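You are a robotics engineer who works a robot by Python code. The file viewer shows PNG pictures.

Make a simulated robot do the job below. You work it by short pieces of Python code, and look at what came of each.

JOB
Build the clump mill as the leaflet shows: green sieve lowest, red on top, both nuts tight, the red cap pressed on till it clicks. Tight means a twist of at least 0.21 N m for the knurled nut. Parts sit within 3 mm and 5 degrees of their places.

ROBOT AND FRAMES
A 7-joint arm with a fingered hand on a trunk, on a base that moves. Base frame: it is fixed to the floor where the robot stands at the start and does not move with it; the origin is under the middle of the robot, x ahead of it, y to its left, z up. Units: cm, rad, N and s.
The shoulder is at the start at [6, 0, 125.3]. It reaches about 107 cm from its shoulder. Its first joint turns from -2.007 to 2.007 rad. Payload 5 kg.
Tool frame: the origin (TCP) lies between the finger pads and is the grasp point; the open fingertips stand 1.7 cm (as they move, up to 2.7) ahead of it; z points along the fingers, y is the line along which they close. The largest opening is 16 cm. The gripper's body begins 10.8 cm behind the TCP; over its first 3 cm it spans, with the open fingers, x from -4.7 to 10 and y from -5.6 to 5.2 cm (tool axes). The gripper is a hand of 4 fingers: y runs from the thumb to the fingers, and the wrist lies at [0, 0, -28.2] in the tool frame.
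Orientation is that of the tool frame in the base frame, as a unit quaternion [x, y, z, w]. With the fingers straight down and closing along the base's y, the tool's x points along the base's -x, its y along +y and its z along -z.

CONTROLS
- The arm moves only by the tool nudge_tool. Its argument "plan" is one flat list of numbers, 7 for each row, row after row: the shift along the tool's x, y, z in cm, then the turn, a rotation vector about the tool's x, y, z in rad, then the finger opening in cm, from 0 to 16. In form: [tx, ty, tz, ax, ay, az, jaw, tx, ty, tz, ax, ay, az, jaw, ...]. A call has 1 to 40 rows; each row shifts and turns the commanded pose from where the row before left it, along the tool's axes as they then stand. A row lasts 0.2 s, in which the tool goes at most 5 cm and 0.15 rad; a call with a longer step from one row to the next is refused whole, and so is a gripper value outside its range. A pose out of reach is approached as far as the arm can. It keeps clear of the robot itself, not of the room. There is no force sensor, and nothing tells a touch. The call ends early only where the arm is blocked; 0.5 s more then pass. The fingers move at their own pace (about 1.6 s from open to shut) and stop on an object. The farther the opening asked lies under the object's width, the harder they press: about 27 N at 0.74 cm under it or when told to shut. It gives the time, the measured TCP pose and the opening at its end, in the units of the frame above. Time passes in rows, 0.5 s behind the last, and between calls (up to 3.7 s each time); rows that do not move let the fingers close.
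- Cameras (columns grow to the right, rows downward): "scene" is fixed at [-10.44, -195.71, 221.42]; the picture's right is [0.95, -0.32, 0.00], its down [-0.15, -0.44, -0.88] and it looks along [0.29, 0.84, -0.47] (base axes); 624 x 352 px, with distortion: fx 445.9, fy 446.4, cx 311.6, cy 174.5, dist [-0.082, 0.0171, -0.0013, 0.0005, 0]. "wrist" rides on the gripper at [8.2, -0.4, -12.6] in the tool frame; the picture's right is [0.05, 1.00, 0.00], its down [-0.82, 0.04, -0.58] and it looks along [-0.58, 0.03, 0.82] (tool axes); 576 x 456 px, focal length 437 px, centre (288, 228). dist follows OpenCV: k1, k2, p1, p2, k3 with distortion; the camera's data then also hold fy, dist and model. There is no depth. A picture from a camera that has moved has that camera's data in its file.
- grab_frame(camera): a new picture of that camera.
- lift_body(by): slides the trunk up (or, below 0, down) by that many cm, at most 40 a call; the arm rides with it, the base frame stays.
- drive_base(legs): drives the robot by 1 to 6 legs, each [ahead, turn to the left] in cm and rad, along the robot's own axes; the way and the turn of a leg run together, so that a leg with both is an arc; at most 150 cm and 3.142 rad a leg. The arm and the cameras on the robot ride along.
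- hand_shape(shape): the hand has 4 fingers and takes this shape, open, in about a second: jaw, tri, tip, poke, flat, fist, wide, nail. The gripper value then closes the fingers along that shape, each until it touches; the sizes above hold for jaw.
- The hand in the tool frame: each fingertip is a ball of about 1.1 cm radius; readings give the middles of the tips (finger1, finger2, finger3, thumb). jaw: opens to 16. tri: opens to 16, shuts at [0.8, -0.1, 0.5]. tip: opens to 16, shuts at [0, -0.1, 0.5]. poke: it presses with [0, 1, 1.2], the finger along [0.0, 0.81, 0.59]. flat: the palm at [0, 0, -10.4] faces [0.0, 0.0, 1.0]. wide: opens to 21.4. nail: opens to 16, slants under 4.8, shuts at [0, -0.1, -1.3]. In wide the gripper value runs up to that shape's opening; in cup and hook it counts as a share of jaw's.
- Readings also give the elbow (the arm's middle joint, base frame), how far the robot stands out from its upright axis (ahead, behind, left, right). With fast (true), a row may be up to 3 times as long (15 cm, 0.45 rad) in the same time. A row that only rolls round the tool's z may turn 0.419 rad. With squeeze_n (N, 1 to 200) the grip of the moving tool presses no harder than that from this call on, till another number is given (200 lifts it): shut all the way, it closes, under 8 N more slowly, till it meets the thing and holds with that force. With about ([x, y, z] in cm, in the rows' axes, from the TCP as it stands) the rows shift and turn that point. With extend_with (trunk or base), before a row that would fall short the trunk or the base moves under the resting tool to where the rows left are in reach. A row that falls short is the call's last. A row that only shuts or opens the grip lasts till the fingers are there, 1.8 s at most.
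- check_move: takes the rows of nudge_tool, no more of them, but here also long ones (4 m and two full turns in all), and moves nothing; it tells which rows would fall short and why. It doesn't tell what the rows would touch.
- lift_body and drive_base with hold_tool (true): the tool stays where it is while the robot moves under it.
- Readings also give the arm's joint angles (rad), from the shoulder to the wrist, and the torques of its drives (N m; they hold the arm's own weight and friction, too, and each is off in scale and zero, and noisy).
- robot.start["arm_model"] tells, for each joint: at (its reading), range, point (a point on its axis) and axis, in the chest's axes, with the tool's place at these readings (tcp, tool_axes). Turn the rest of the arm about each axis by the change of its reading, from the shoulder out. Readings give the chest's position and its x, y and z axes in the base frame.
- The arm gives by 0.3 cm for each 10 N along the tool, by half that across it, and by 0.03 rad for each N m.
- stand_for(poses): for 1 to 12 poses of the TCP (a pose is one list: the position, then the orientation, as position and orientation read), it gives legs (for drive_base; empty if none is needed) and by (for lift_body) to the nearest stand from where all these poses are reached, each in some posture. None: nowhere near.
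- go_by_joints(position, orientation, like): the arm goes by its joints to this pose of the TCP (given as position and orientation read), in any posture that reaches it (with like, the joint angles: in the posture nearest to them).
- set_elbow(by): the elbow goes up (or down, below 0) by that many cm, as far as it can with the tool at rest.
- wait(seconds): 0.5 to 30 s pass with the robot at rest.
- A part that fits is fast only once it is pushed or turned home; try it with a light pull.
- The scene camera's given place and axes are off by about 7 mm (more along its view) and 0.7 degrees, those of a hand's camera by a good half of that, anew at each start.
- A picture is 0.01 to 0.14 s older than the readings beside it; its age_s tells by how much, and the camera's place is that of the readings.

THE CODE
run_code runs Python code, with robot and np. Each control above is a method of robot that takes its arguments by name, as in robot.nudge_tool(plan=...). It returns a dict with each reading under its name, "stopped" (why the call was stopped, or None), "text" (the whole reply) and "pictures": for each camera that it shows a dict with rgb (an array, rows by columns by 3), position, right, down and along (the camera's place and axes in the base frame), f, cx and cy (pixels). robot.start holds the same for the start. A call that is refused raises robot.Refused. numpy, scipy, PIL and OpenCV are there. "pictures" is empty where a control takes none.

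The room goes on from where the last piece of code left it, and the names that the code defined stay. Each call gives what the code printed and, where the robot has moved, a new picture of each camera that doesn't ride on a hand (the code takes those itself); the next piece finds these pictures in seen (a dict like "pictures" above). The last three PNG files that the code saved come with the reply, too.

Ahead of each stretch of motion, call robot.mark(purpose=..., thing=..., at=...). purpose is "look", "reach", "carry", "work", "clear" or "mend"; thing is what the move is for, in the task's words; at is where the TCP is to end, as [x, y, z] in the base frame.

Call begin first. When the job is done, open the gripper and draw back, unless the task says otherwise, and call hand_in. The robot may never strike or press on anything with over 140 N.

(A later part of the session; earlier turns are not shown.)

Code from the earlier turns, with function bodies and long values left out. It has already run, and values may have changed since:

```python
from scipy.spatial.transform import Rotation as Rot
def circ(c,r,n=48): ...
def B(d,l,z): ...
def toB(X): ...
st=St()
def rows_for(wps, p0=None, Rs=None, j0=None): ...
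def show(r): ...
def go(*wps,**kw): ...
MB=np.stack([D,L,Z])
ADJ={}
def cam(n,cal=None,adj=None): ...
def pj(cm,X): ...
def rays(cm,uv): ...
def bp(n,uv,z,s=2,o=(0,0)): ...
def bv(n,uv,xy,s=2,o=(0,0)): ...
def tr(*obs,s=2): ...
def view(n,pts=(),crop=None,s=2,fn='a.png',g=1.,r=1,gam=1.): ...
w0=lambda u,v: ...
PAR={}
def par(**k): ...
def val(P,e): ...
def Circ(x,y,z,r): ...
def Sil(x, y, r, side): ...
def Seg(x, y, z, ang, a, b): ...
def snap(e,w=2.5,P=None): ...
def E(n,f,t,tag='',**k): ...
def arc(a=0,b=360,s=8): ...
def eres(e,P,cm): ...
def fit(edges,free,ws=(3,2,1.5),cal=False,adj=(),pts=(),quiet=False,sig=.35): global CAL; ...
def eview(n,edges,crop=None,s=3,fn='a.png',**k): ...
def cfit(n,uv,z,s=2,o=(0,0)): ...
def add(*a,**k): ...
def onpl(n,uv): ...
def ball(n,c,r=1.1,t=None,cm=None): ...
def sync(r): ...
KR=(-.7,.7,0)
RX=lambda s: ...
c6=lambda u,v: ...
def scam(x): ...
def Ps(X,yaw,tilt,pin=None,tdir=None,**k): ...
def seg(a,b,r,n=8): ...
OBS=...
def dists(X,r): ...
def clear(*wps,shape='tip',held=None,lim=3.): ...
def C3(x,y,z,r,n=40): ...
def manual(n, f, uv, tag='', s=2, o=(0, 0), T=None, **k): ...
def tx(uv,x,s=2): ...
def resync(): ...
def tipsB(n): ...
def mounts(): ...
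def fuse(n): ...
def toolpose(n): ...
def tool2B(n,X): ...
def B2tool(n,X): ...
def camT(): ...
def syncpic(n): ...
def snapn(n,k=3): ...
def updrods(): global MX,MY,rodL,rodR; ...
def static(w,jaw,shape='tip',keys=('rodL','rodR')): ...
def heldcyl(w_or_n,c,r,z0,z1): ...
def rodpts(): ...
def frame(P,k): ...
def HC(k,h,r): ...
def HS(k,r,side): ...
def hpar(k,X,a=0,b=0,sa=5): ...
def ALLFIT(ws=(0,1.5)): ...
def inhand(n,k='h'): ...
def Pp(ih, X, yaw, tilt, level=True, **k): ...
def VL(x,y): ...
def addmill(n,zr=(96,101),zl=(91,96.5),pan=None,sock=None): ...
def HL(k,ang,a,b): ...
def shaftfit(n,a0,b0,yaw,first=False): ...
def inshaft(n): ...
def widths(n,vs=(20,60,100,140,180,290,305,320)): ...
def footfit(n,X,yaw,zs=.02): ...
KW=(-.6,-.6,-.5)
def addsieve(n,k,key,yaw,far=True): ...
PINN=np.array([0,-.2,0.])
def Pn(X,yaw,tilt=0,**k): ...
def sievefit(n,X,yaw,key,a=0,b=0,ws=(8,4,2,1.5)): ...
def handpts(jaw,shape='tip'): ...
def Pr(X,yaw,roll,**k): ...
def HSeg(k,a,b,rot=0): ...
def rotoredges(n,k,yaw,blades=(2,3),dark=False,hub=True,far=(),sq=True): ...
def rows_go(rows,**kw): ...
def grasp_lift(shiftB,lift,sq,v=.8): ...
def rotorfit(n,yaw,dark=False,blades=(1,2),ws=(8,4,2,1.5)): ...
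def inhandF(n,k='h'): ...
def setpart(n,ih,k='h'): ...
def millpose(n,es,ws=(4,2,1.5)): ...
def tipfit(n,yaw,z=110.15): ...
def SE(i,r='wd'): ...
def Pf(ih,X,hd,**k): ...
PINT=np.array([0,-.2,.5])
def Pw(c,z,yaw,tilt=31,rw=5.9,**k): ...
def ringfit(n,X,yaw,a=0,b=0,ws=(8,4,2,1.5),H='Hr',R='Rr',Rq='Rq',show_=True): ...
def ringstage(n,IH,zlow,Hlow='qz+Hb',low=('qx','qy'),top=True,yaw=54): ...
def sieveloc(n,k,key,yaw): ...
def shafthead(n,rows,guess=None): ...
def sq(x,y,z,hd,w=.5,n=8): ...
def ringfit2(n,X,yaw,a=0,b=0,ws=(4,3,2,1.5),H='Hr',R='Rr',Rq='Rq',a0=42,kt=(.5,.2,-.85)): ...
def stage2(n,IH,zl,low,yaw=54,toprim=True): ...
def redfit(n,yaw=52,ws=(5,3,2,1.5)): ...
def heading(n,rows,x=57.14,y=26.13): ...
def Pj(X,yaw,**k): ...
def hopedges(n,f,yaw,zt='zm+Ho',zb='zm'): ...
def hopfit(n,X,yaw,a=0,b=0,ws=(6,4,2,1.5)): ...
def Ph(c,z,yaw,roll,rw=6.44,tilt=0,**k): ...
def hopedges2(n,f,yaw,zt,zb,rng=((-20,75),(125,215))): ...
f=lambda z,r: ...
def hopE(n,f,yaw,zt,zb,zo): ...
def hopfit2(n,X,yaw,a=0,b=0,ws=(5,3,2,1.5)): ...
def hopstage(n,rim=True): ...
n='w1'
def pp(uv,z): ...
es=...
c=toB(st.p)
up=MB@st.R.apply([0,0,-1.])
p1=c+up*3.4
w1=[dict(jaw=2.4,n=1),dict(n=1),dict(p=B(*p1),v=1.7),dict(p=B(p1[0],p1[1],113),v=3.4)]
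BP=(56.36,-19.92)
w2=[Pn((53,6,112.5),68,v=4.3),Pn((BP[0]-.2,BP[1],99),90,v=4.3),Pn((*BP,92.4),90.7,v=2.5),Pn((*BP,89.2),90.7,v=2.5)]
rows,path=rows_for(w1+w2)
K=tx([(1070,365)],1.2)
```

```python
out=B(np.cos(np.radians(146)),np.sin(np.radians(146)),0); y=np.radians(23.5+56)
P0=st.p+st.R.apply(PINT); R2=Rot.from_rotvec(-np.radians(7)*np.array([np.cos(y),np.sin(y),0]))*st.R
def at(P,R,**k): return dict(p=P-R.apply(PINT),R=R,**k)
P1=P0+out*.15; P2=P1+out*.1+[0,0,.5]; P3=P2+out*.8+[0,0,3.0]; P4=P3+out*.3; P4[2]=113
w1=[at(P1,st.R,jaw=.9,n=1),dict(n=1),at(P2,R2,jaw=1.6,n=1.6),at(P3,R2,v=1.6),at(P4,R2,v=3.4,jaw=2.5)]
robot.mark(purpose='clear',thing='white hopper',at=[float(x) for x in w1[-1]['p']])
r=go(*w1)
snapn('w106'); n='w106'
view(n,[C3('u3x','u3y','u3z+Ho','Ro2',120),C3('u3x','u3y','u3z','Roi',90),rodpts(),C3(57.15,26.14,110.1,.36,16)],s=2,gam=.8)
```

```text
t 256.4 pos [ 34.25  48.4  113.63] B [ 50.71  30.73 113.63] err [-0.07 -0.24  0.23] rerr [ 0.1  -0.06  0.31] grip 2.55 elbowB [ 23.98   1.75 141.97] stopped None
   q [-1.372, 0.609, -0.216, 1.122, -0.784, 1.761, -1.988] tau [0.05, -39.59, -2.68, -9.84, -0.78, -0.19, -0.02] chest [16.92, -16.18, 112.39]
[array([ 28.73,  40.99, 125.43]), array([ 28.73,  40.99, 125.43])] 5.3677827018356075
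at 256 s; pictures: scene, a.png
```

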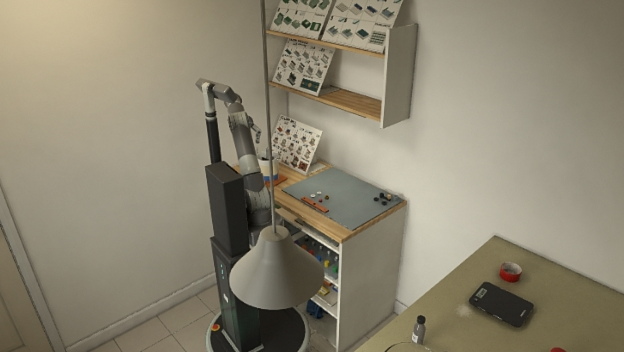

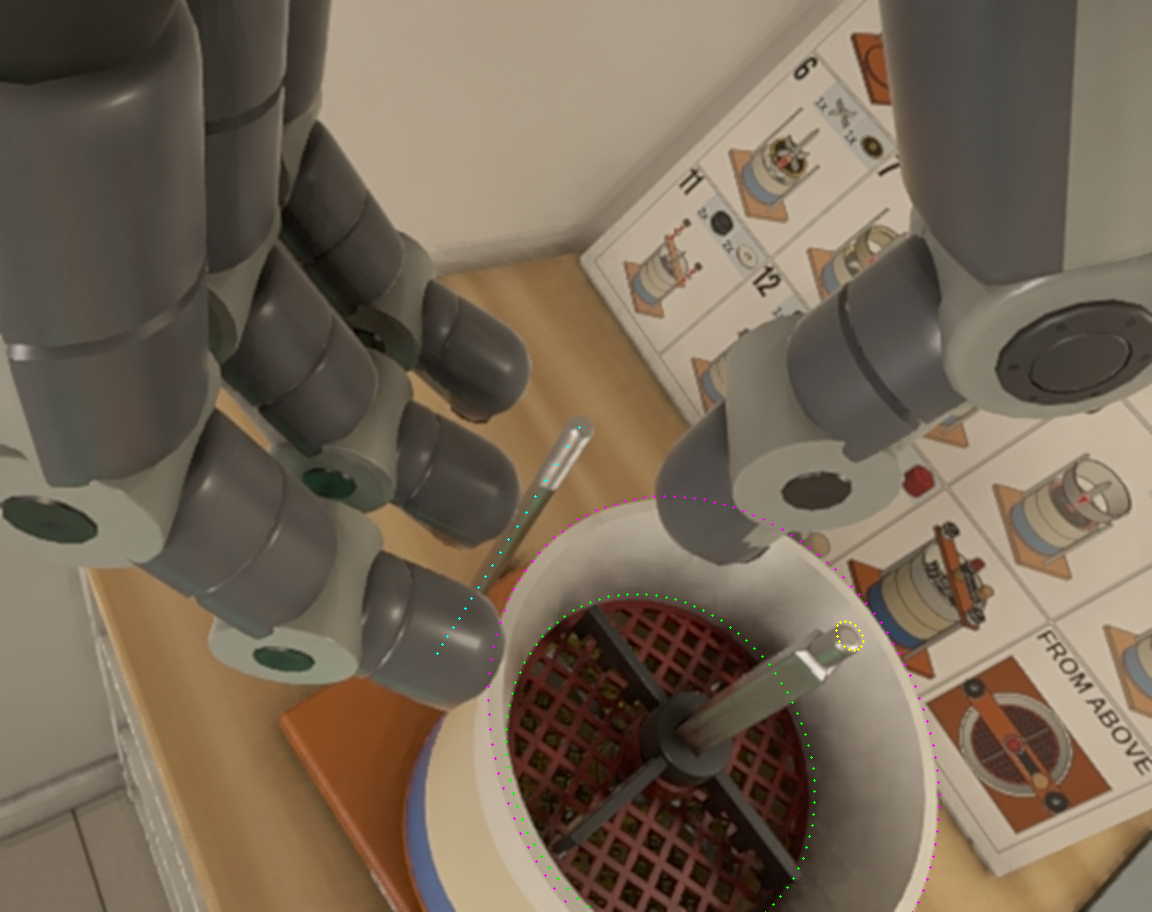

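```python
robot.mark(purpose='reach',thing='orange bar',at=[float(x) for x in Pn((*BP,89.2),90.7)['p']])
r=robot.hand_shape(shape='nail'); st.jaw=16; st.r=r
w2=[Pn((51.5,8,113),68,v=4.3,jaw=8),Pn((BP[0]-.6,BP[1]+1,100),89,v=4.3,jaw=4.2),Pn((*BP,92.6),90.7,v=2.8)]
clear(*w2,shape='nail')
```

```text
16 rows, reach 67.3 {'cap': (2.9, 15)} every row is in reach
at 257 s; pictures: scene
```

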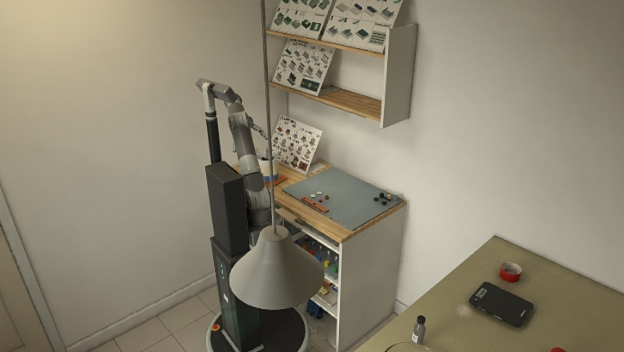

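```python
r=go(*w2)
snapn('w107'); n='w107'
def barpts(x,y,z,hd,m=40):
    P=dict(PAR); P.update(bX=x,bY=y,bZ=z,bH=hd); t=np.linspace(0,1,m)
    S=[Seg('bX','bY','bZ','bH',a,b)(P,t,None) for a,b in((('-al','aw'),('al','aw')),(('-al','-aw'),('al','-aw')),(('al','-aw'),('al','aw')),(('-al','-aw'),('-al','aw')))]
    u=np.array([np.cos(np.radians(hd)),np.sin(np.radians(hd)),0])*PAR['hs']; c=np.array([x,y,z])
    return np.concatenate(S+[circ(c,PAR['rac'],24),circ(c+u,PAR['rah'],16),circ(c-u,PAR['rah'],16)])
view(n,[barpts(PAR['ax'],PAR['ay'],89.04+PAR['ta'],PAR['aa']),C3('kx','ky','zm+Hcap','Rcap',20),C3('v1x','v1y','zm+Hwa','Rwa',30),C3('v2x','v2y','zm+Hwa','Rwa',30)],s=2)
```

```text
t 263.6 pos [59.62  4.07 92.65] B [ 56.3  -20.04  92.65] err [ 0.17 -0.05  0.05] rerr [ 0.13 -0.22  0.3 ] grip 4.16 elbowB [ 29.49 -35.42 145.85] stopped None
   q [0.801, 0.48, 1.108, 2.21, -0.859, 0.932, -2.806] tau [0.61, -19.6, 5.4, -6.67, 0.18, -0.08, 0.07] chest [16.84, -16.17, 112.34]
[array([ 63.37,  -3.32, 105.21]), array([ 63.37,  -3.32, 105.21])] 1.0811568490090968
at 264 s; pictures: scene, a.png
```

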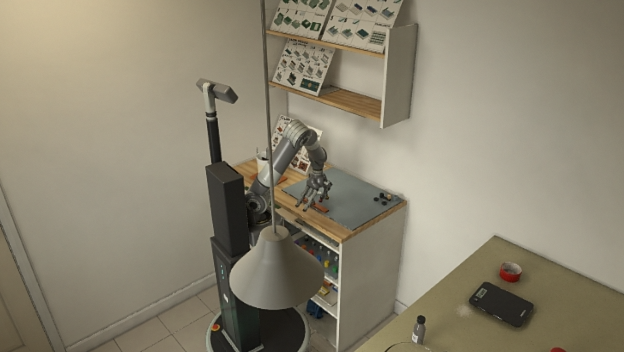

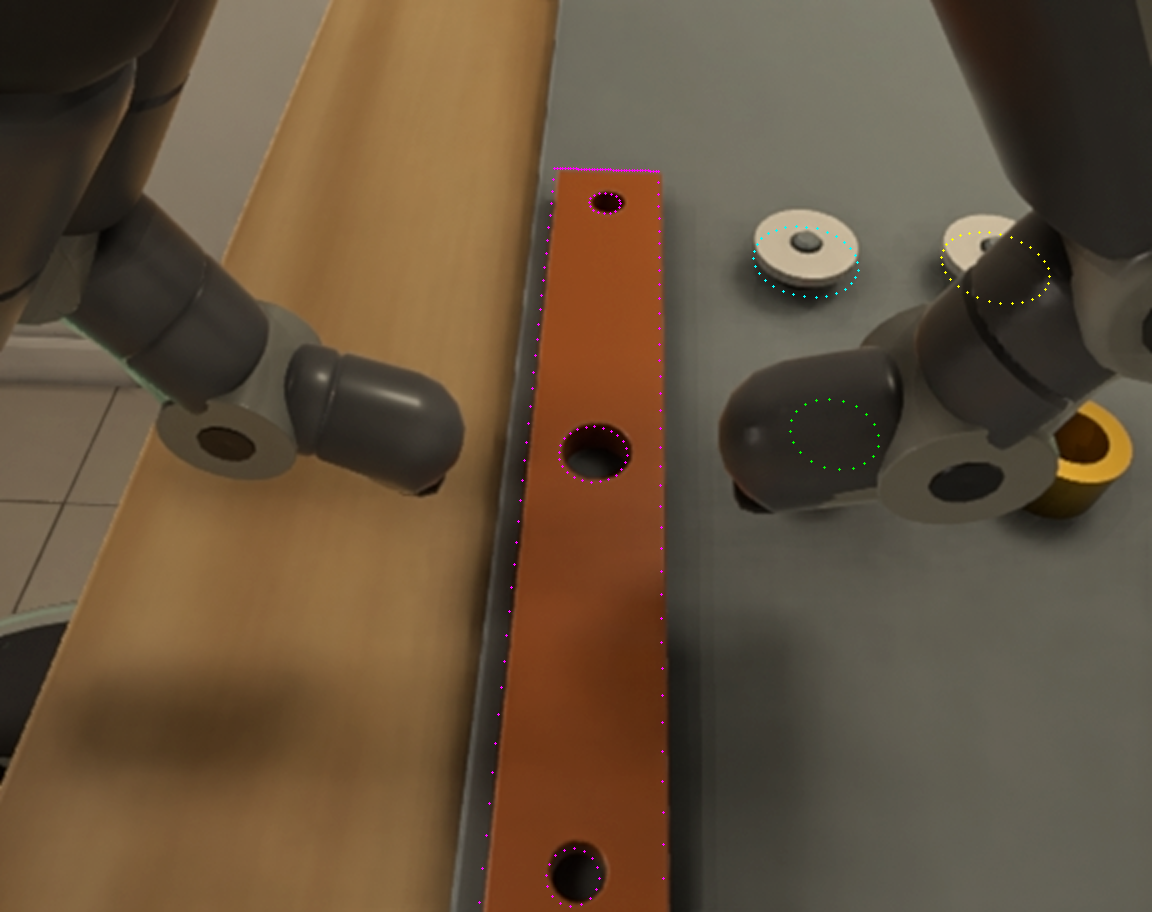

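```python
n='w107'; KO=(-.7,.3,.6)
def baredges(n,k,near=-9.0,far=9.9,holes=(1,0,-1),z=0,gap=None):
    # part frame k: x toward the far end, origin at the top face's centre
    T=np.linspace(0,1,24); es=[]
    for a,b in([(near,far)] if gap is None else [(near,gap[0]),(gap[1],far)]):
        es+=[E(n,HSeg(k,(a,'aw',0),(b,'aw',0)),T,'l',key=KO),E(n,HSeg(k,(b,'-aw',0),(a,'-aw',0)),T,'r',key=KO)]
    es+=[E(n,HSeg(k,('al',1.2,0),('al',-1.2,0)),np.linspace(0,1,8),'end',key=KO)]
    for h in holes: es.append(E(n,HH(k,f'{h}*hb_','rac' if h==0 else 'rah'),arc(0,340,20),'h%d'%h,key=(.8,.4,.2)))
    return es
def HH(k,d,r,z=0):
    def f(P,t,C):
        c,R=frame(P,k); h=np.radians(P[k+'w']); a=np.radians(t); rr=val(P,r); dd=val(P,d)
        return c+np.stack([dd*np.cos(h)+rr*np.cos(a),dd*np.sin(h)+rr*np.sin(a),0*a+val(P,z)],1)@R.T
    return f
par(Dx=(56.42,1),Dy=(-17.55,1),Dz=(89.86,.05),Da=(0,.01),Db=(0,.01),Dw=(90.7,2),hb_=(8.6,.03),al=(10.1,.1),aw=(1.5,.05),rah=(.46,.05),rac=(.77,.05))
es=baredges(n,'D')
for e in es[:3]: e['key']=None
fit(es,'Dx Dy Dz Dw al aw rah rac hb_',ws=(4,2,1.5),adj=[n]); eview(n,es,crop=(220,70,360,456),s=3)
print(ADJ[n],B2tool(n,[PAR['Dx'],PAR['Dy'],PAR['Dz']]))
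view(n,crop=(360,80,576,280),s=5,fn='b.png')
```

```text
Dx=56.418(0.06) Dy=-17.477(0.06) Dz=89.863(0.04) Dw=90.674(0.10) al=9.963(0.03) aw=1.507(0.00) rah=0.460(0.00) rac=0.767(0.00) hb_=8.616(0.02)
w107/l:24/24,0.11 w107/r:24/24,0.19 w107/end:8/8,0.03 w107/h1:18/18,0.46 w107/h0:18/18,0.08 w107/h-1:18/18,0.23
[ 0.  0.  0.  0. -0.  0.] [-2.57 -0.21  2.8 ]
at 264 s; pictures: a.png, b.png
```

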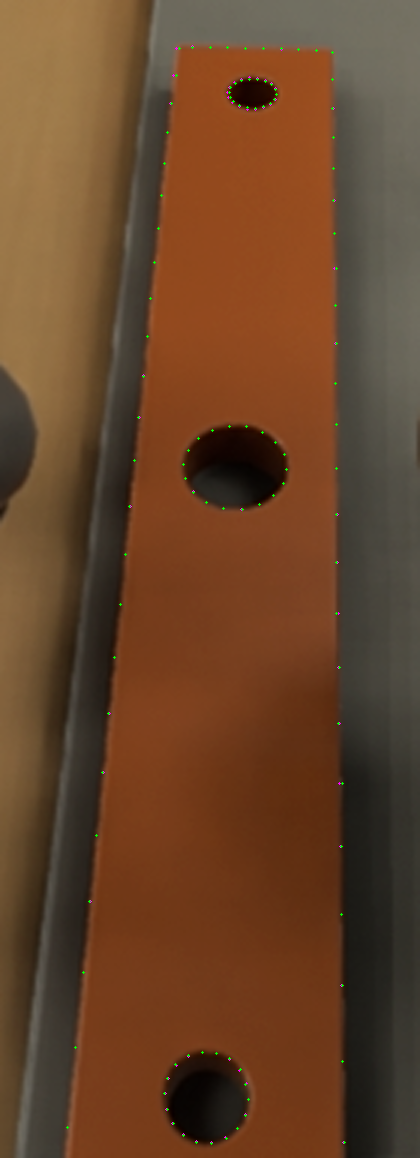

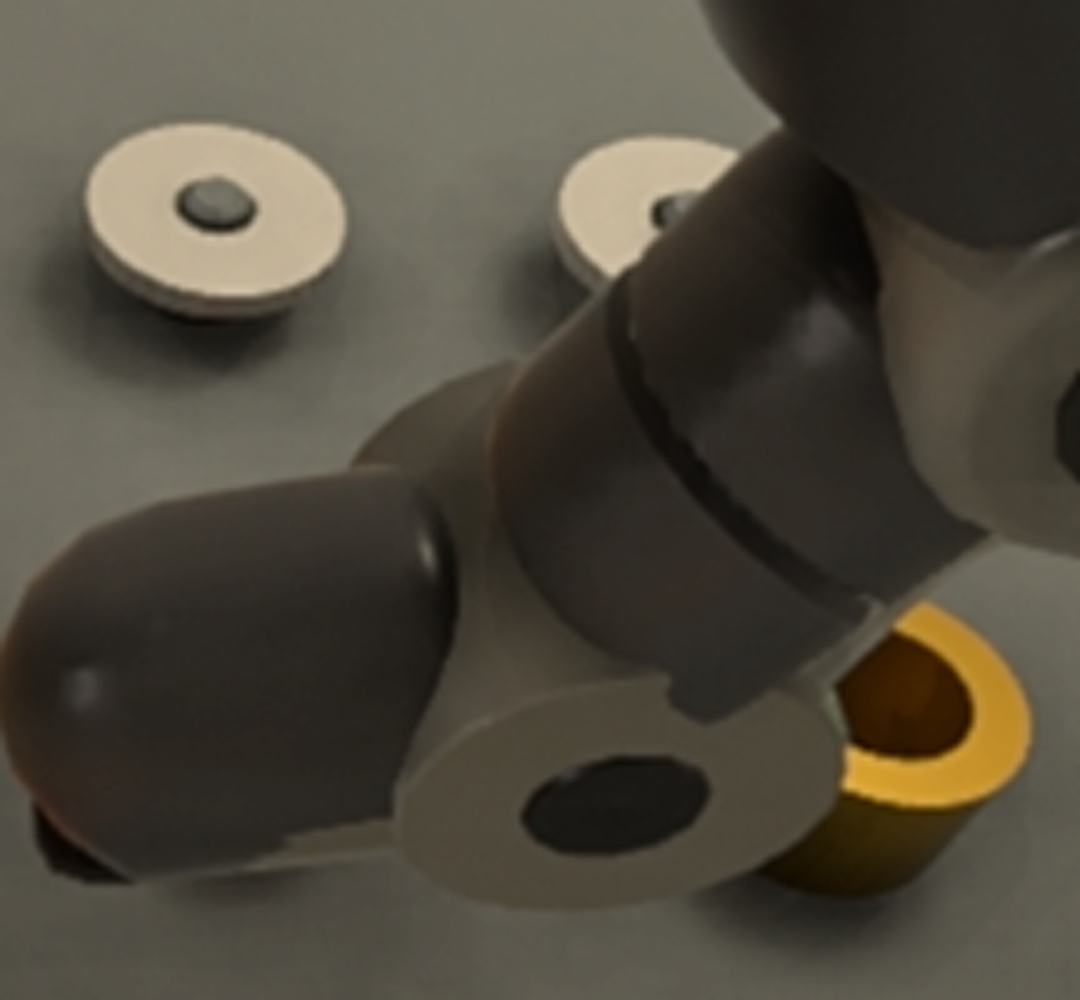

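```python
r=go(Pn((BP[0],BP[1]+.42,89.2),90.5,v=1.2))
snapn('w108'); n='w108'
par(Dz=(89.86,.08),Dx=(56.42,1),Dy=(-17.48,1))
es=baredges(n,'D',near=-7.5,holes=(1,0))
for e in es[:3]: e['key']=None
fit(es,'Dx Dy Dz Dw',ws=(4,2,1.5)); eview(n,es,s=2)
print(B2tool(n,[PAR['Dx'],PAR['Dy'],PAR['Dz']]),tool2B(n,PINN),r['fingertips'])
```

```text
t 264.7 pos [59.32  4.47 89.19] B [ 56.18 -19.55  89.19] err [ 0.04 -0.04 -0.01] rerr [ 0.03 -0.16  0.4 ] grip 4.17 elbowB [ 32.38 -35.58 143.97] stopped None
   q [0.709, 0.539, 1.016, 2.227, -0.932, 0.857, -2.697] tau [0.35, -22.18, 5.6, -5.68, 0.19, -0.1, -0.04] chest [16.86, -16.19, 112.34]
[array([ 63.09,  -3.  , 101.72]), array([ 63.09,  -3.  , 101.72])] 3.7242870268843404
Dx=56.379(0.00) Dy=-17.507(0.01) Dz=89.748(0.01) Dw=90.678(0.02)
w108/l:24/24,0.14 w108/r:24/24,0.21 w108/end:8/8,0.11 w108/h1:18/18,0.40 w108/h0:18/18,0.09
[-2.12 -0.29 -0.58] [ 56.33 -19.63  89.17] [[2.99, 12.29, -1.22], [0.01, 3.1, -1.19], [-2.97, 12.29, -1.27], [0.03, -3.41, -1.41]]
at 265 s; pictures: scene, a.png
```

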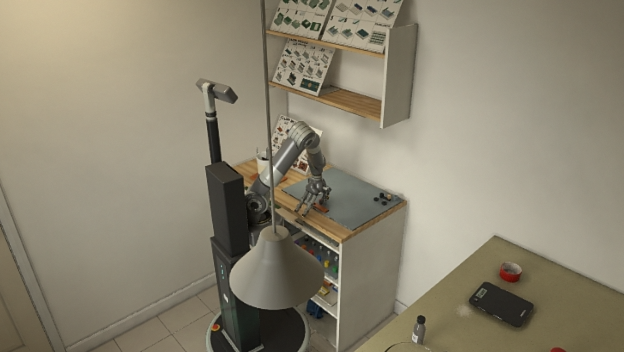

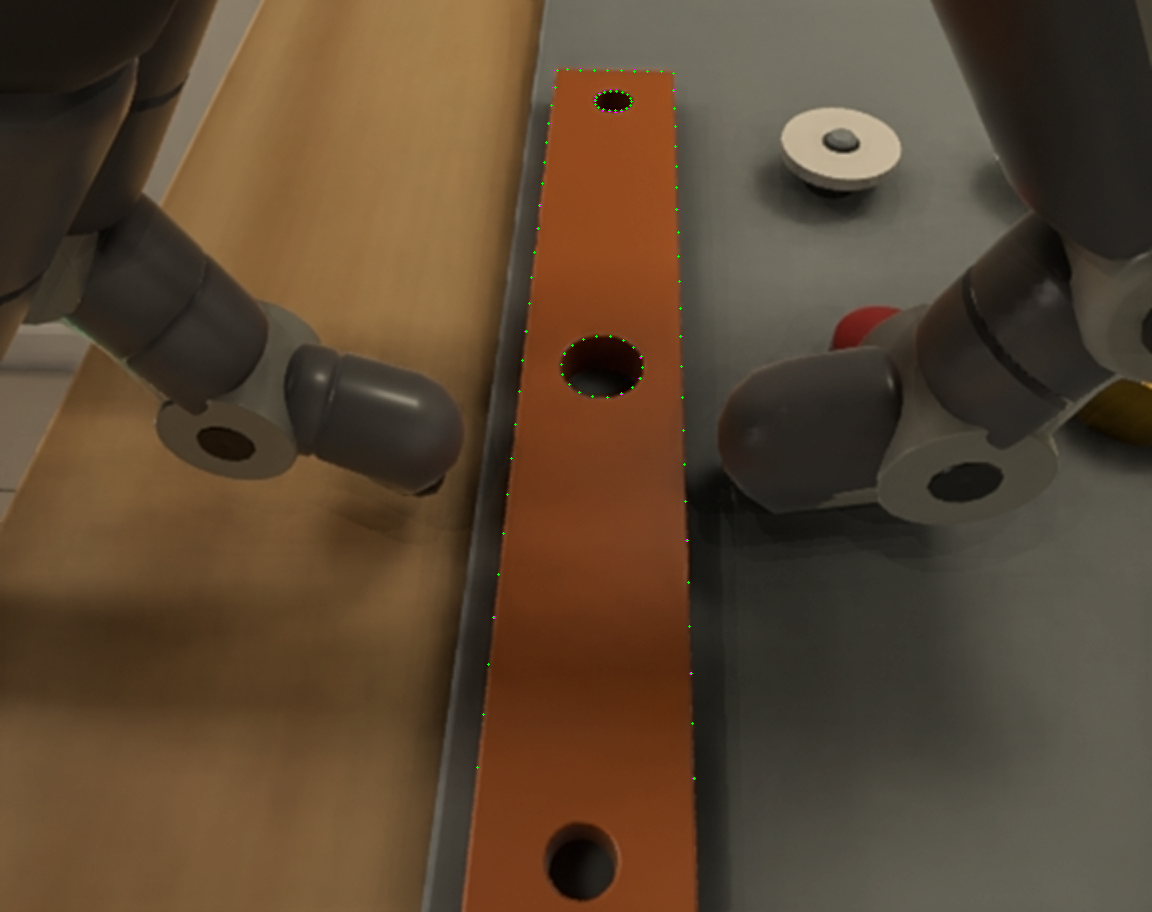

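```python
r=grasp_lift((0.03,0,-.1),2.4,12)
snapn('w109'); n='w109'
def barfit(n,X,hd,a=0,b=0,ws=(8,4,2,1.5),holes=(1,0,-1),gap=(-4.2,.2),near=-9.):
    fr=hpar('h',X,a,b,sa=8); par(hw=(hd,3))
    es=baredges(n,'h',near=near,holes=holes,gap=gap)
    for e in es[:5]: e['key']=None
    fit(es,fr+' hw',ws=ws); return es
es=barfit(n,tool2B(n,[-2.12,-.27,-.6]),90.7); eview(n,es,s=2)
IF=inhandF(n); print(IF[0],np.degrees(Rot.from_matrix(IF[1]).as_euler('zyx')))
```

```text
t 267.0 pos [59.35  4.41 91.52] B [ 56.19 -19.62  91.52] err [ 0.04 -0.11  0.02] rerr [ 0.07 -0.32  0.4 ] grip 1.92 elbowB [ 30.44 -35.36 145.37] stopped None
   q [0.763, 0.494, 1.079, 2.218, -0.88, 0.906, -2.763] tau [-0.5, -20.42, 5.16, -6.57, 0.01, 0.11, -0.05] chest [16.89, -16.18, 112.33]
[[3.02, 11.03, -0.31], [-0.03, 2.01, -1.05], [-2.97, 10.89, -0.2], [-0.04, -2.49, -1.31]]
[array([ 63.09,  -2.87, 104.07]), array([ 63.09,  -2.87, 104.07])] 0.9609006964749838
hx=56.389(0.00) hy=-17.456(0.01) hz=91.282(0.01) ha=-9.240(0.04) hb=-0.101(0.39) hw=90.897(0.03)
w109/l:24/24,0.05 w109/r:24/24,0.19 w109/l:24/24,0.14 w109/r:24/24,0.15 w109/end:8/8,0.03 w109/h1:18/18,0.42 w109/h0:18/18,0.10 w109/h-1:14/18,0.43
[-2.16 -0.27  0.22] [179.95  -9.19 179.63]
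at 267 s; pictures: scene, a.png
```

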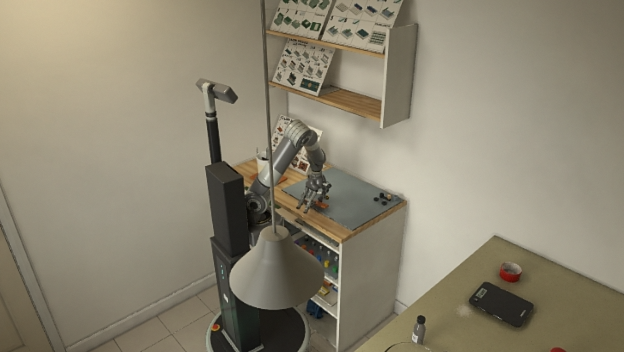

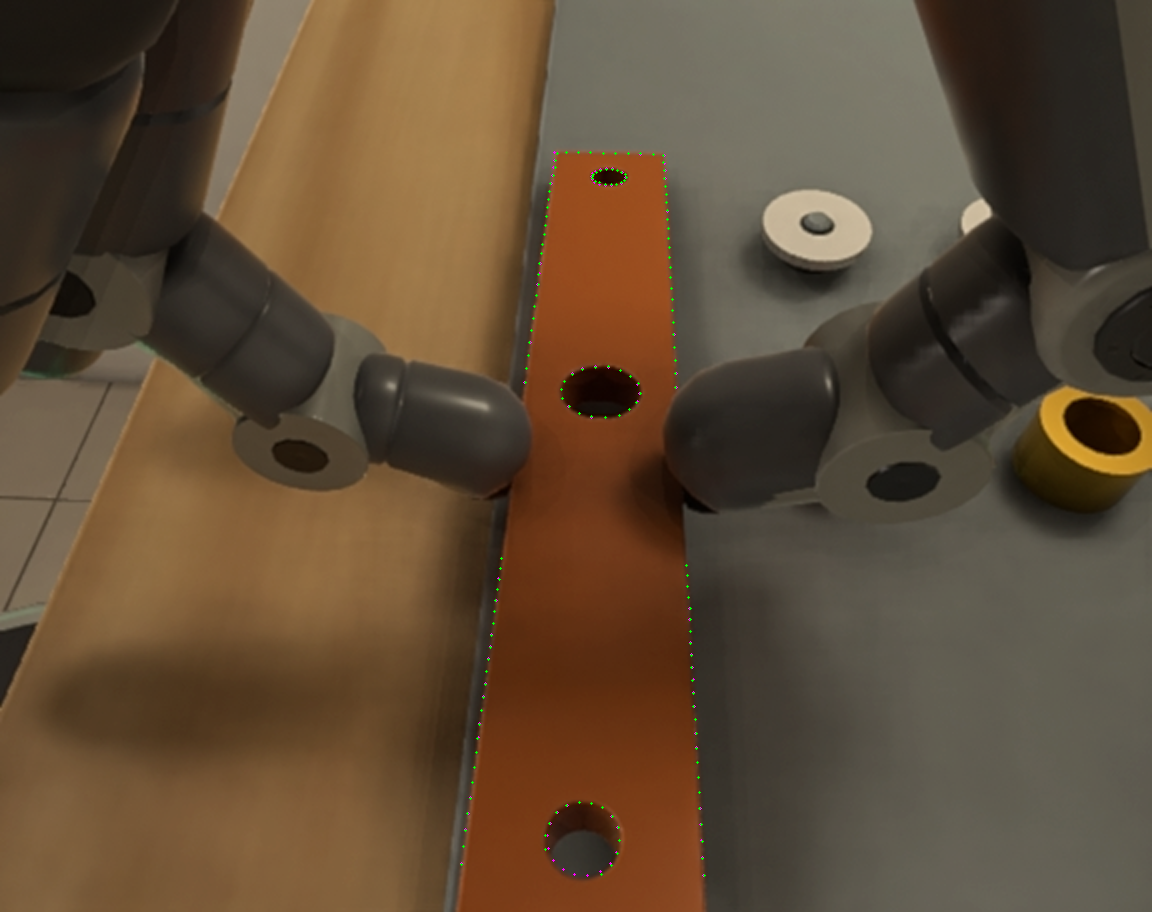

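```python
view('w109',crop=(225,195,375,275),s=7,gam=.5,fn='a.png')
view('w107',crop=(190,200,400,275),s=5,gam=.5,fn='b.png')
for x in(0,.3,.5):
    print(x,'f',np.round(tx([(444,478),(436,494),(463,432)],x),2).tolist(),'t',np.round(tx([(734,490),(745,510),(720,435)],x),2).tolist())
```

```text
0 f [[0.0, 2.53, 0.23], [0.0, 2.76, 0.78], [0.0, 2.02, -1.2]] t [[0.0, -2.77, 0.32], [0.0, -3.07, 0.99], [0.0, -2.31, -1.33]]
0.3 f [[0.3, 2.43, -0.22], [0.3, 2.65, 0.31], [0.3, 1.94, -1.6]] t [[0.3, -2.69, -0.13], [0.3, -2.98, 0.51], [0.3, -2.24, -1.73]]
0.5 f [[0.5, 2.37, -0.52], [0.5, 2.58, -0.0], [0.5, 1.88, -1.87]] t [[0.5, -2.64, -0.44], [0.5, -2.92, 0.2], [0.5, -2.2, -2.0]]
at 267 s; pictures: a.png, b.png
```

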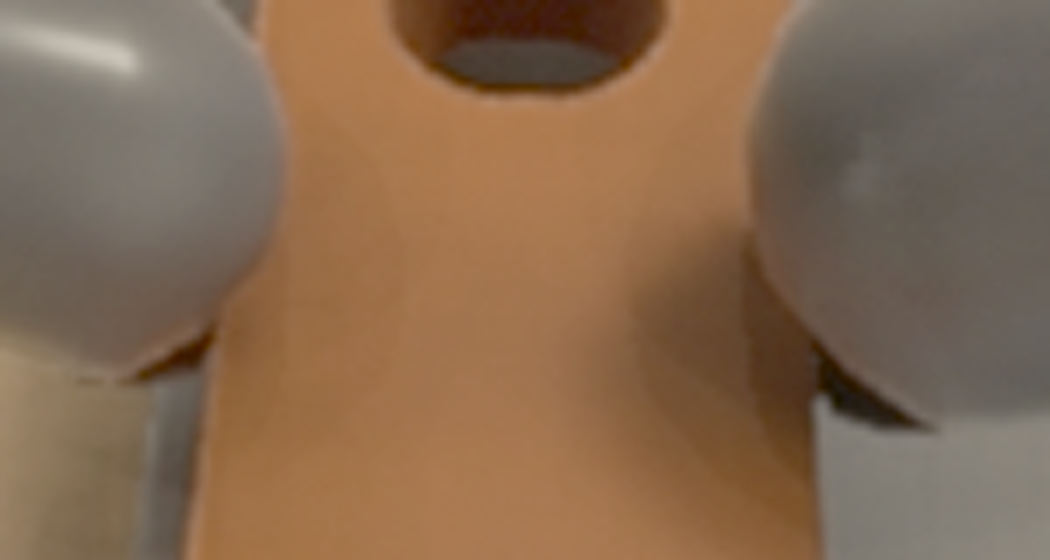

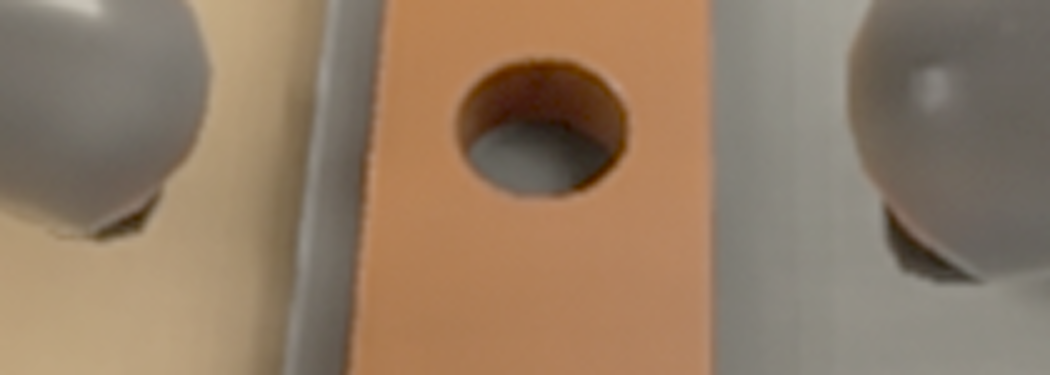

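```python
c=toB(st.p); u=np.array([np.cos(np.radians(90.8)),np.sin(np.radians(90.8)),0])
pa=c-u*2.6; pa[2]=89.72
pb=pa+u*2.16; pb[2]=89.15
robot.mark(purpose='mend',thing='orange bar',at=[float(x) for x in B(*pb)])
r=go(dict(p=B(*(c-u*2.3+[0,0,-1.2])),v=.9),dict(p=B(*pa),v=.35))
r=go(dict(jaw=3.9,n=1),dict(n=1),dict(p=B(*pb),v=1.1))
snapn('w110'); n='w110'
par(Dz=(89.8,.08),Dx=(56.42,1),Dy=(-20.08,1),Dw=(90.8,2))
es=baredges(n,'D',near=-6.,holes=(1,0))
for e in es[:3]: e['key']=None
fit(es,'Dx Dy Dz Dw',ws=(7,4,2,1.5)); eview(n,es,s=2)
print(B2tool(n,[PAR['Dx'],PAR['Dy'],PAR['Dz']]),tool2B(n,PINN),r['fingertips'])
```

```text
t 268.5 pos [60.51  2.13 89.81] B [ 56.34 -22.17  89.81] err [ 0.13 -0.02  0.09] rerr [ 0.13 -0.22  0.5 ] grip 0.0 elbowB [ 30.92 -36.72 144.71] stopped None
   q [0.782, 0.529, 1.028, 2.225, -0.916, 0.867, -2.779] tau [0.61, -22.21, 5.59, -5.47, 0.14, -0.03, 0.01] chest [16.88, -16.2, 112.34]
t 271.2 pos [59.67  3.9  89.58] B [ 56.28 -20.22  89.58] err [ 0.18 -0.22  0.43] rerr [ 0.29 -0.6   0.34] grip 3.88 elbowB [ 31.91 -35.97 144.51] stopped None
   q [0.726, 0.531, 1.018, 2.229, -0.925, 0.853, -2.712] tau [-0.41, -18.73, 5.37, -3.7, 0.7, -0.04, -0.1] chest [16.8, -16.24, 112.41]
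[array([ 63.36,  -3.48, 101.98]), array([ 63.36,  -3.48, 101.98])] 5.746721948099415
Dx=56.567(0.01) Dy=-20.010(0.09) Dz=89.752(0.06) Dw=90.435(0.09)
w110/l:9/24,0.48 w110/r:3/24,0.92 w110/end:2/8,0.03 w110/h1:0/18,0.00 w110/h0:0/18,0.00
[-0.24 -0.32 -0.26] [ 56.46 -20.25  89.49] [[3.04, 12.44, -1.42], [-0.05, 2.93, -1.24], [-2.97, 12.05, -1.02], [-0.04, -3.07, -1.58]]
at 271 s; pictures: scene, a.png
```

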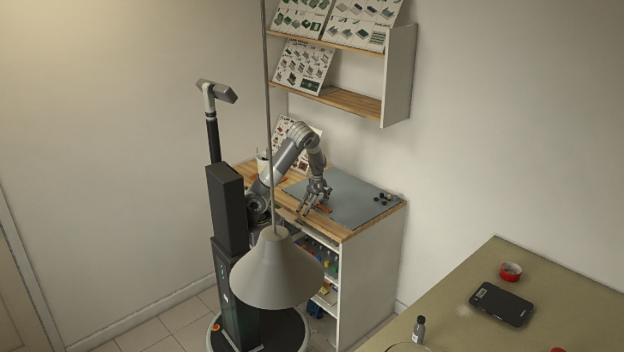

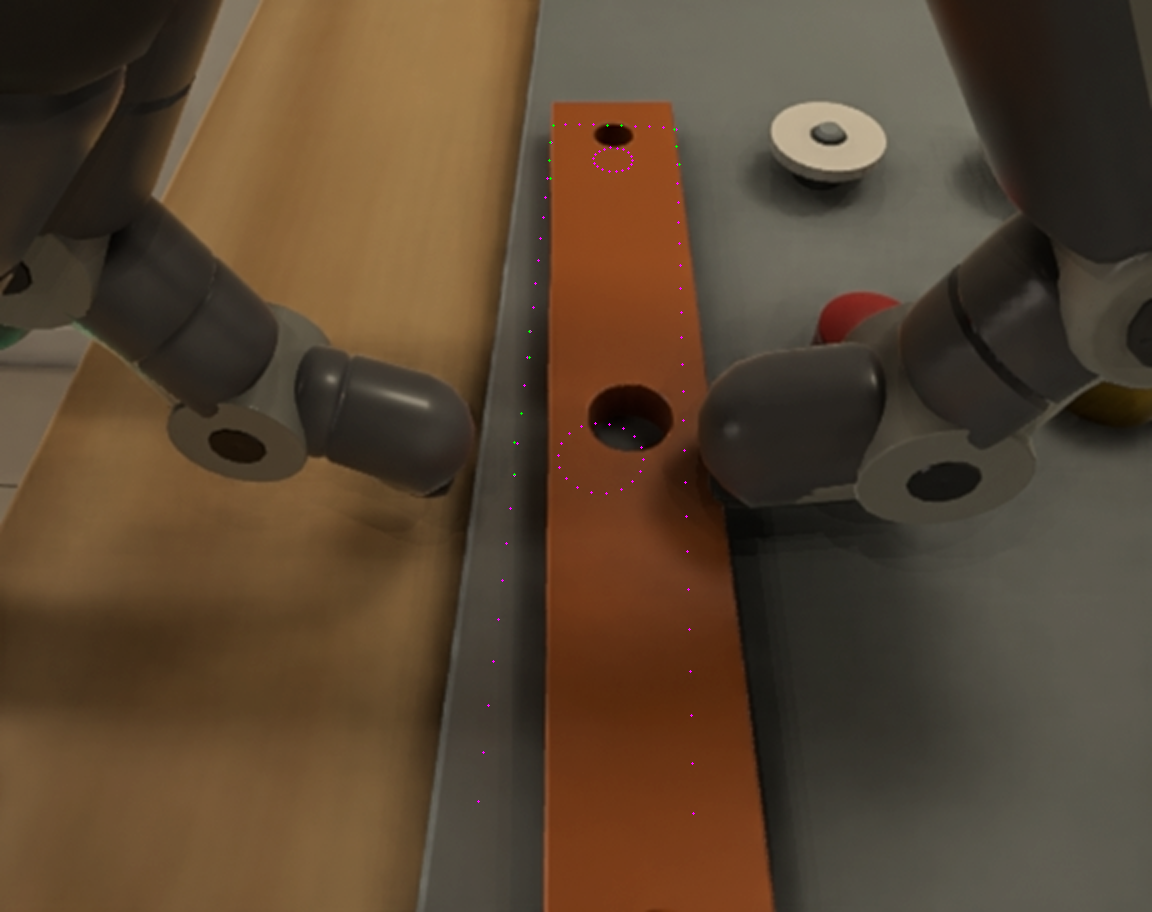

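```python
n='w110'
X=bp(n,[(630,417),(614,135)],89.8); print(X,np.degrees(np.arctan2(*(X[1]-X[0])[[1,0]])))
par(Dz=(89.8,.08),Dx=(X[0,0],1),Dy=(X[0,1],1),Dw=(np.degrees(np.arctan2(*(X[1]-X[0])[[1,0]])),2))
es=baredges(n,'D',near=-7.5,holes=(1,0),gap=(-3,1))
for e in es[:5]: e['key']=None
fit(es,'Dx Dy Dz Dw',ws=(4,2,1.5)); eview(n,es,s=2)
print(B2tool(n,[PAR['Dx'],PAR['Dy'],PAR['Dz']]))
# thickness of the bar from the side views in w88 / w89
view('w88',crop=(456,230,576,456),s=4,fn='b.png')
```

```text
[[ 57.08 -19.11  89.8 ]
 [ 56.5  -10.52  89.8 ]] 93.87424146933533
Dx=57.069(0.00) Dy=-19.136(0.01) Dz=89.829(0.01) Dw=94.022(0.02)
w110/l:24/24,0.14 w110/r:24/24,0.23 w110/l:24/24,0.43 w110/r:24/24,0.23 w110/end:8/8,0.04 w110/h1:18/18,0.38 w110/h0:18/18,0.16
[-1.1  -0.83 -0.33]
at 271 s; pictures: a.png, b.png
```

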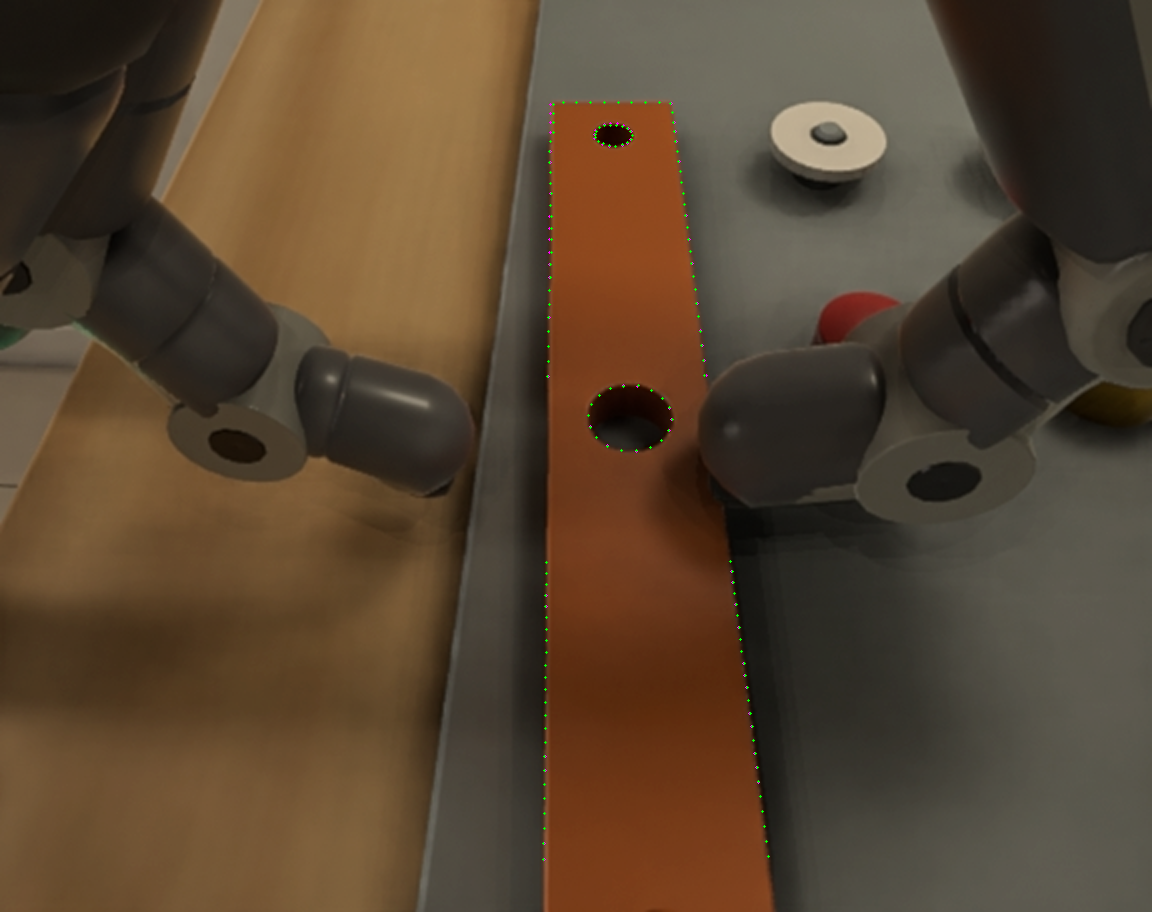

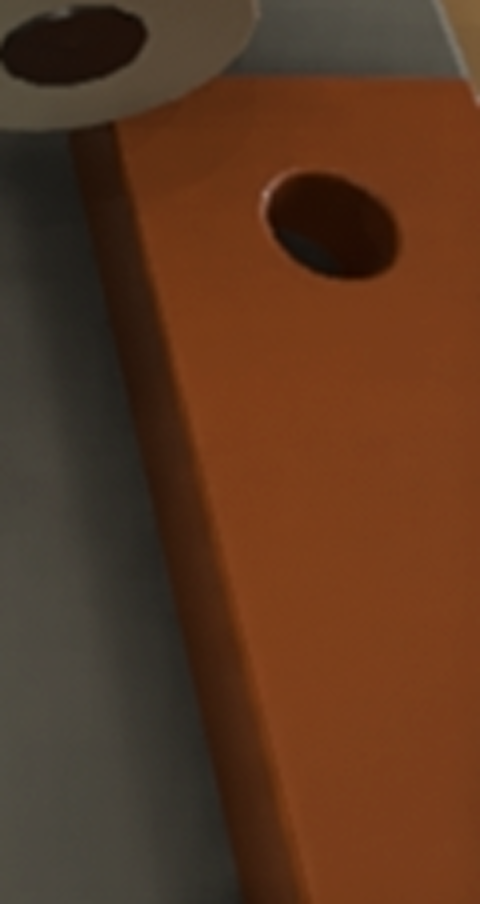

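```python
print(bp('w110',[(539,20),(510,230),(470,530),(421,890)],89.04))
print(bp('w88',[(1106,400),(1143,490)],89.04))
view('w0',crop=(40,200,350,330),s=4,fn='a.png')
view('w96',crop=(90,20,240,150),s=6,fn='b.png')
```

```text
[[ 54.11  -3.98  89.04]
 [ 54.21 -13.21  89.04]
 [ 54.31 -21.25  89.04]
 [ 54.37 -27.08  89.04]]
[[ 54.54 -30.43  89.04]
 [ 54.49 -28.38  89.04]]
at 271 s; pictures: a.png, b.png
```

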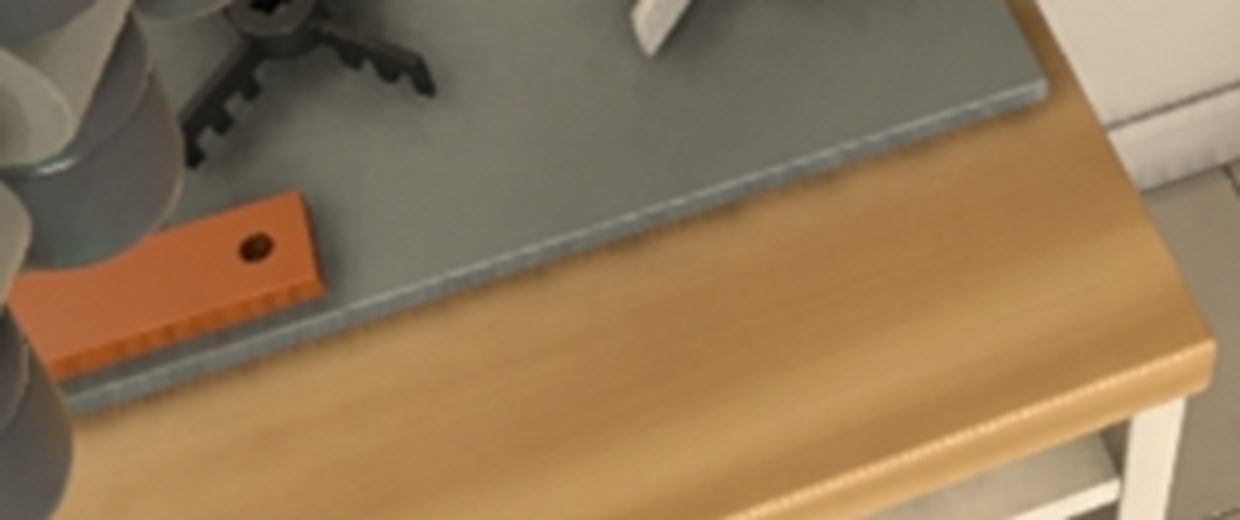

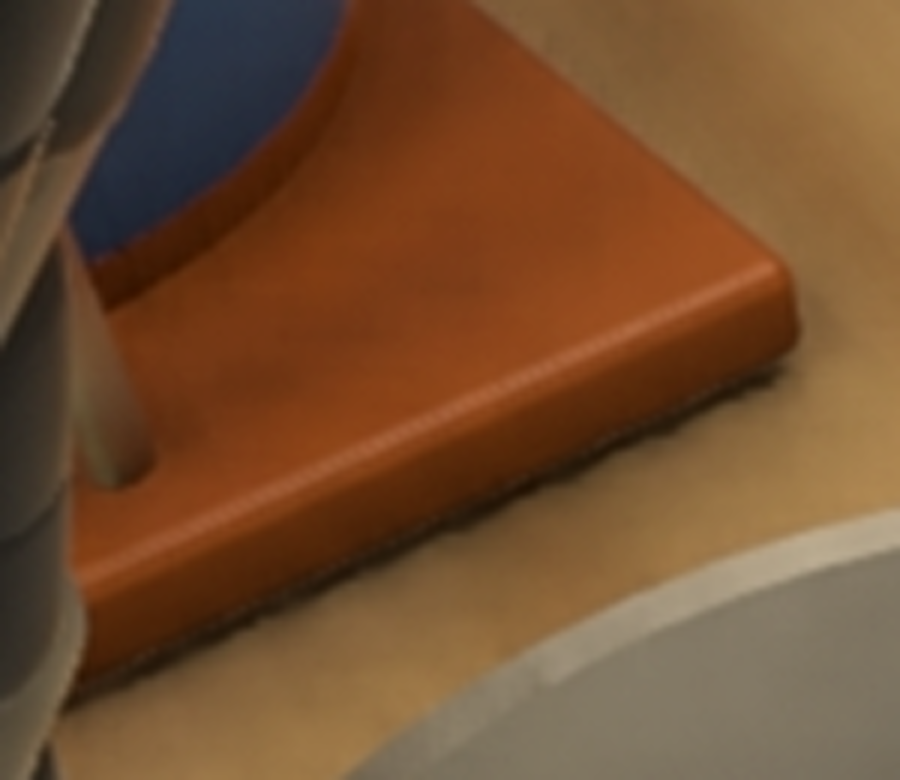

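```python
o=(40,200)
for top,bot in(((1044,81),(1046,99)),((70,396),(76,418)),((560,240),(565,260))):
    T=bp('w0',[top],89.04,4,o); T=np.ravel(T); print(T,bv('w0',[bot],T[:2],4,o))
T=np.ravel(bp('w0',[(322,275)],89.84,4,o)); print('bar',T,bv('w0',[(326,295)],T[:2],4,o))
T=np.ravel(bp('w96',[(450,418)],89.19,6,(90,20))); print('plate',T,bv('w96',[(462,520)],T[:2],6,(90,20)))
```

```text
[ 54.5  -48.43  89.04] [ 54.47 -48.5   88.14]
[ 54.2  -20.87  89.04] [ 54.07 -20.64  88.15]
[ 54.26 -33.91  89.04] [ 54.25 -33.84  88.01]
bar [ 54.95 -27.75  89.84] [ 54.89 -27.57  88.96]
plate [61.58 17.02 89.19] [61.42 17.05 87.98]
at 271 s; pictures: none, as the robot has not moved
```

```python
hd=94.0; u=np.array([np.cos(np.radians(hd)),np.sin(np.radians(hd)),0]); CB=np.array([57.07,-19.14,89.83])
G=CB-u*.95
c=toB(st.p)
wG=Pr((G[0]-.05,G[1],89.25),hd,3,v=.6); print(static(wG,3.9,'nail',keys=('cap','spacer')),static(wG,2.6,'nailheld',keys=('cap','spacer')))
robot.mark(purpose='mend',thing='orange bar',at=[float(x) for x in wG['p']])
r=go(dict(p=B(c[0]+.1,c[1],89.85),n=1),Pr((G[0]-.05,G[1],89.9),hd,3,v=.6,w=.05),wG)
snapn('w111'); n='w111'
es=baredges(n,'D',near=-6.5,holes=(1,0))
for e in es[:3]: e['key']=None
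fit(es,'Dx Dy Dz Dw',ws=(6,4,2,1.5)); eview(n,es,s=2)
print(B2tool(n,[PAR['Dx'],PAR['Dy'],PAR['Dz']]),r['fingertips'])
```

```text
{'cap': 0.44, 'spacer': 2.12} {'cap': 0.44, 'spacer': 2.62}
t 272.4 pos [60.34  4.08 89.27] B [ 56.96 -20.32  89.27] err [ 0.16 -0.17  0.01] rerr [ 0.05 -0.23  0.24] grip 3.86 elbowB [ 33.7  -37.07 143.65] stopped None
   q [0.695, 0.585, 1.004, 2.162, -0.941, 0.955, -2.82] tau [0.04, -24.72, 5.93, -5.63, 0.2, 0.02, 0.02] chest [16.84, -16.21, 112.4]
[array([ 64.99,  -2.62, 101.94]), array([ 64.99,  -2.62, 101.94])] 3.6335244578460038
Dx=57.112(0.00) Dy=-19.167(0.01) Dz=89.824(0.01) Dw=93.948(0.02)
w111/l:24/24,0.11 w111/r:24/24,0.21 w111/end:8/8,0.09 w111/h1:18/18,0.36 w111/h0:18/18,0.20
[-1.08 -0.26 -0.5 ] [[3.02, 12.44, -1.48], [-0.05, 2.93, -1.24], [-2.97, 12.05, -1.02], [-0.02, -3.3, -1.35]]
at 272 s; pictures: scene, a.png
```

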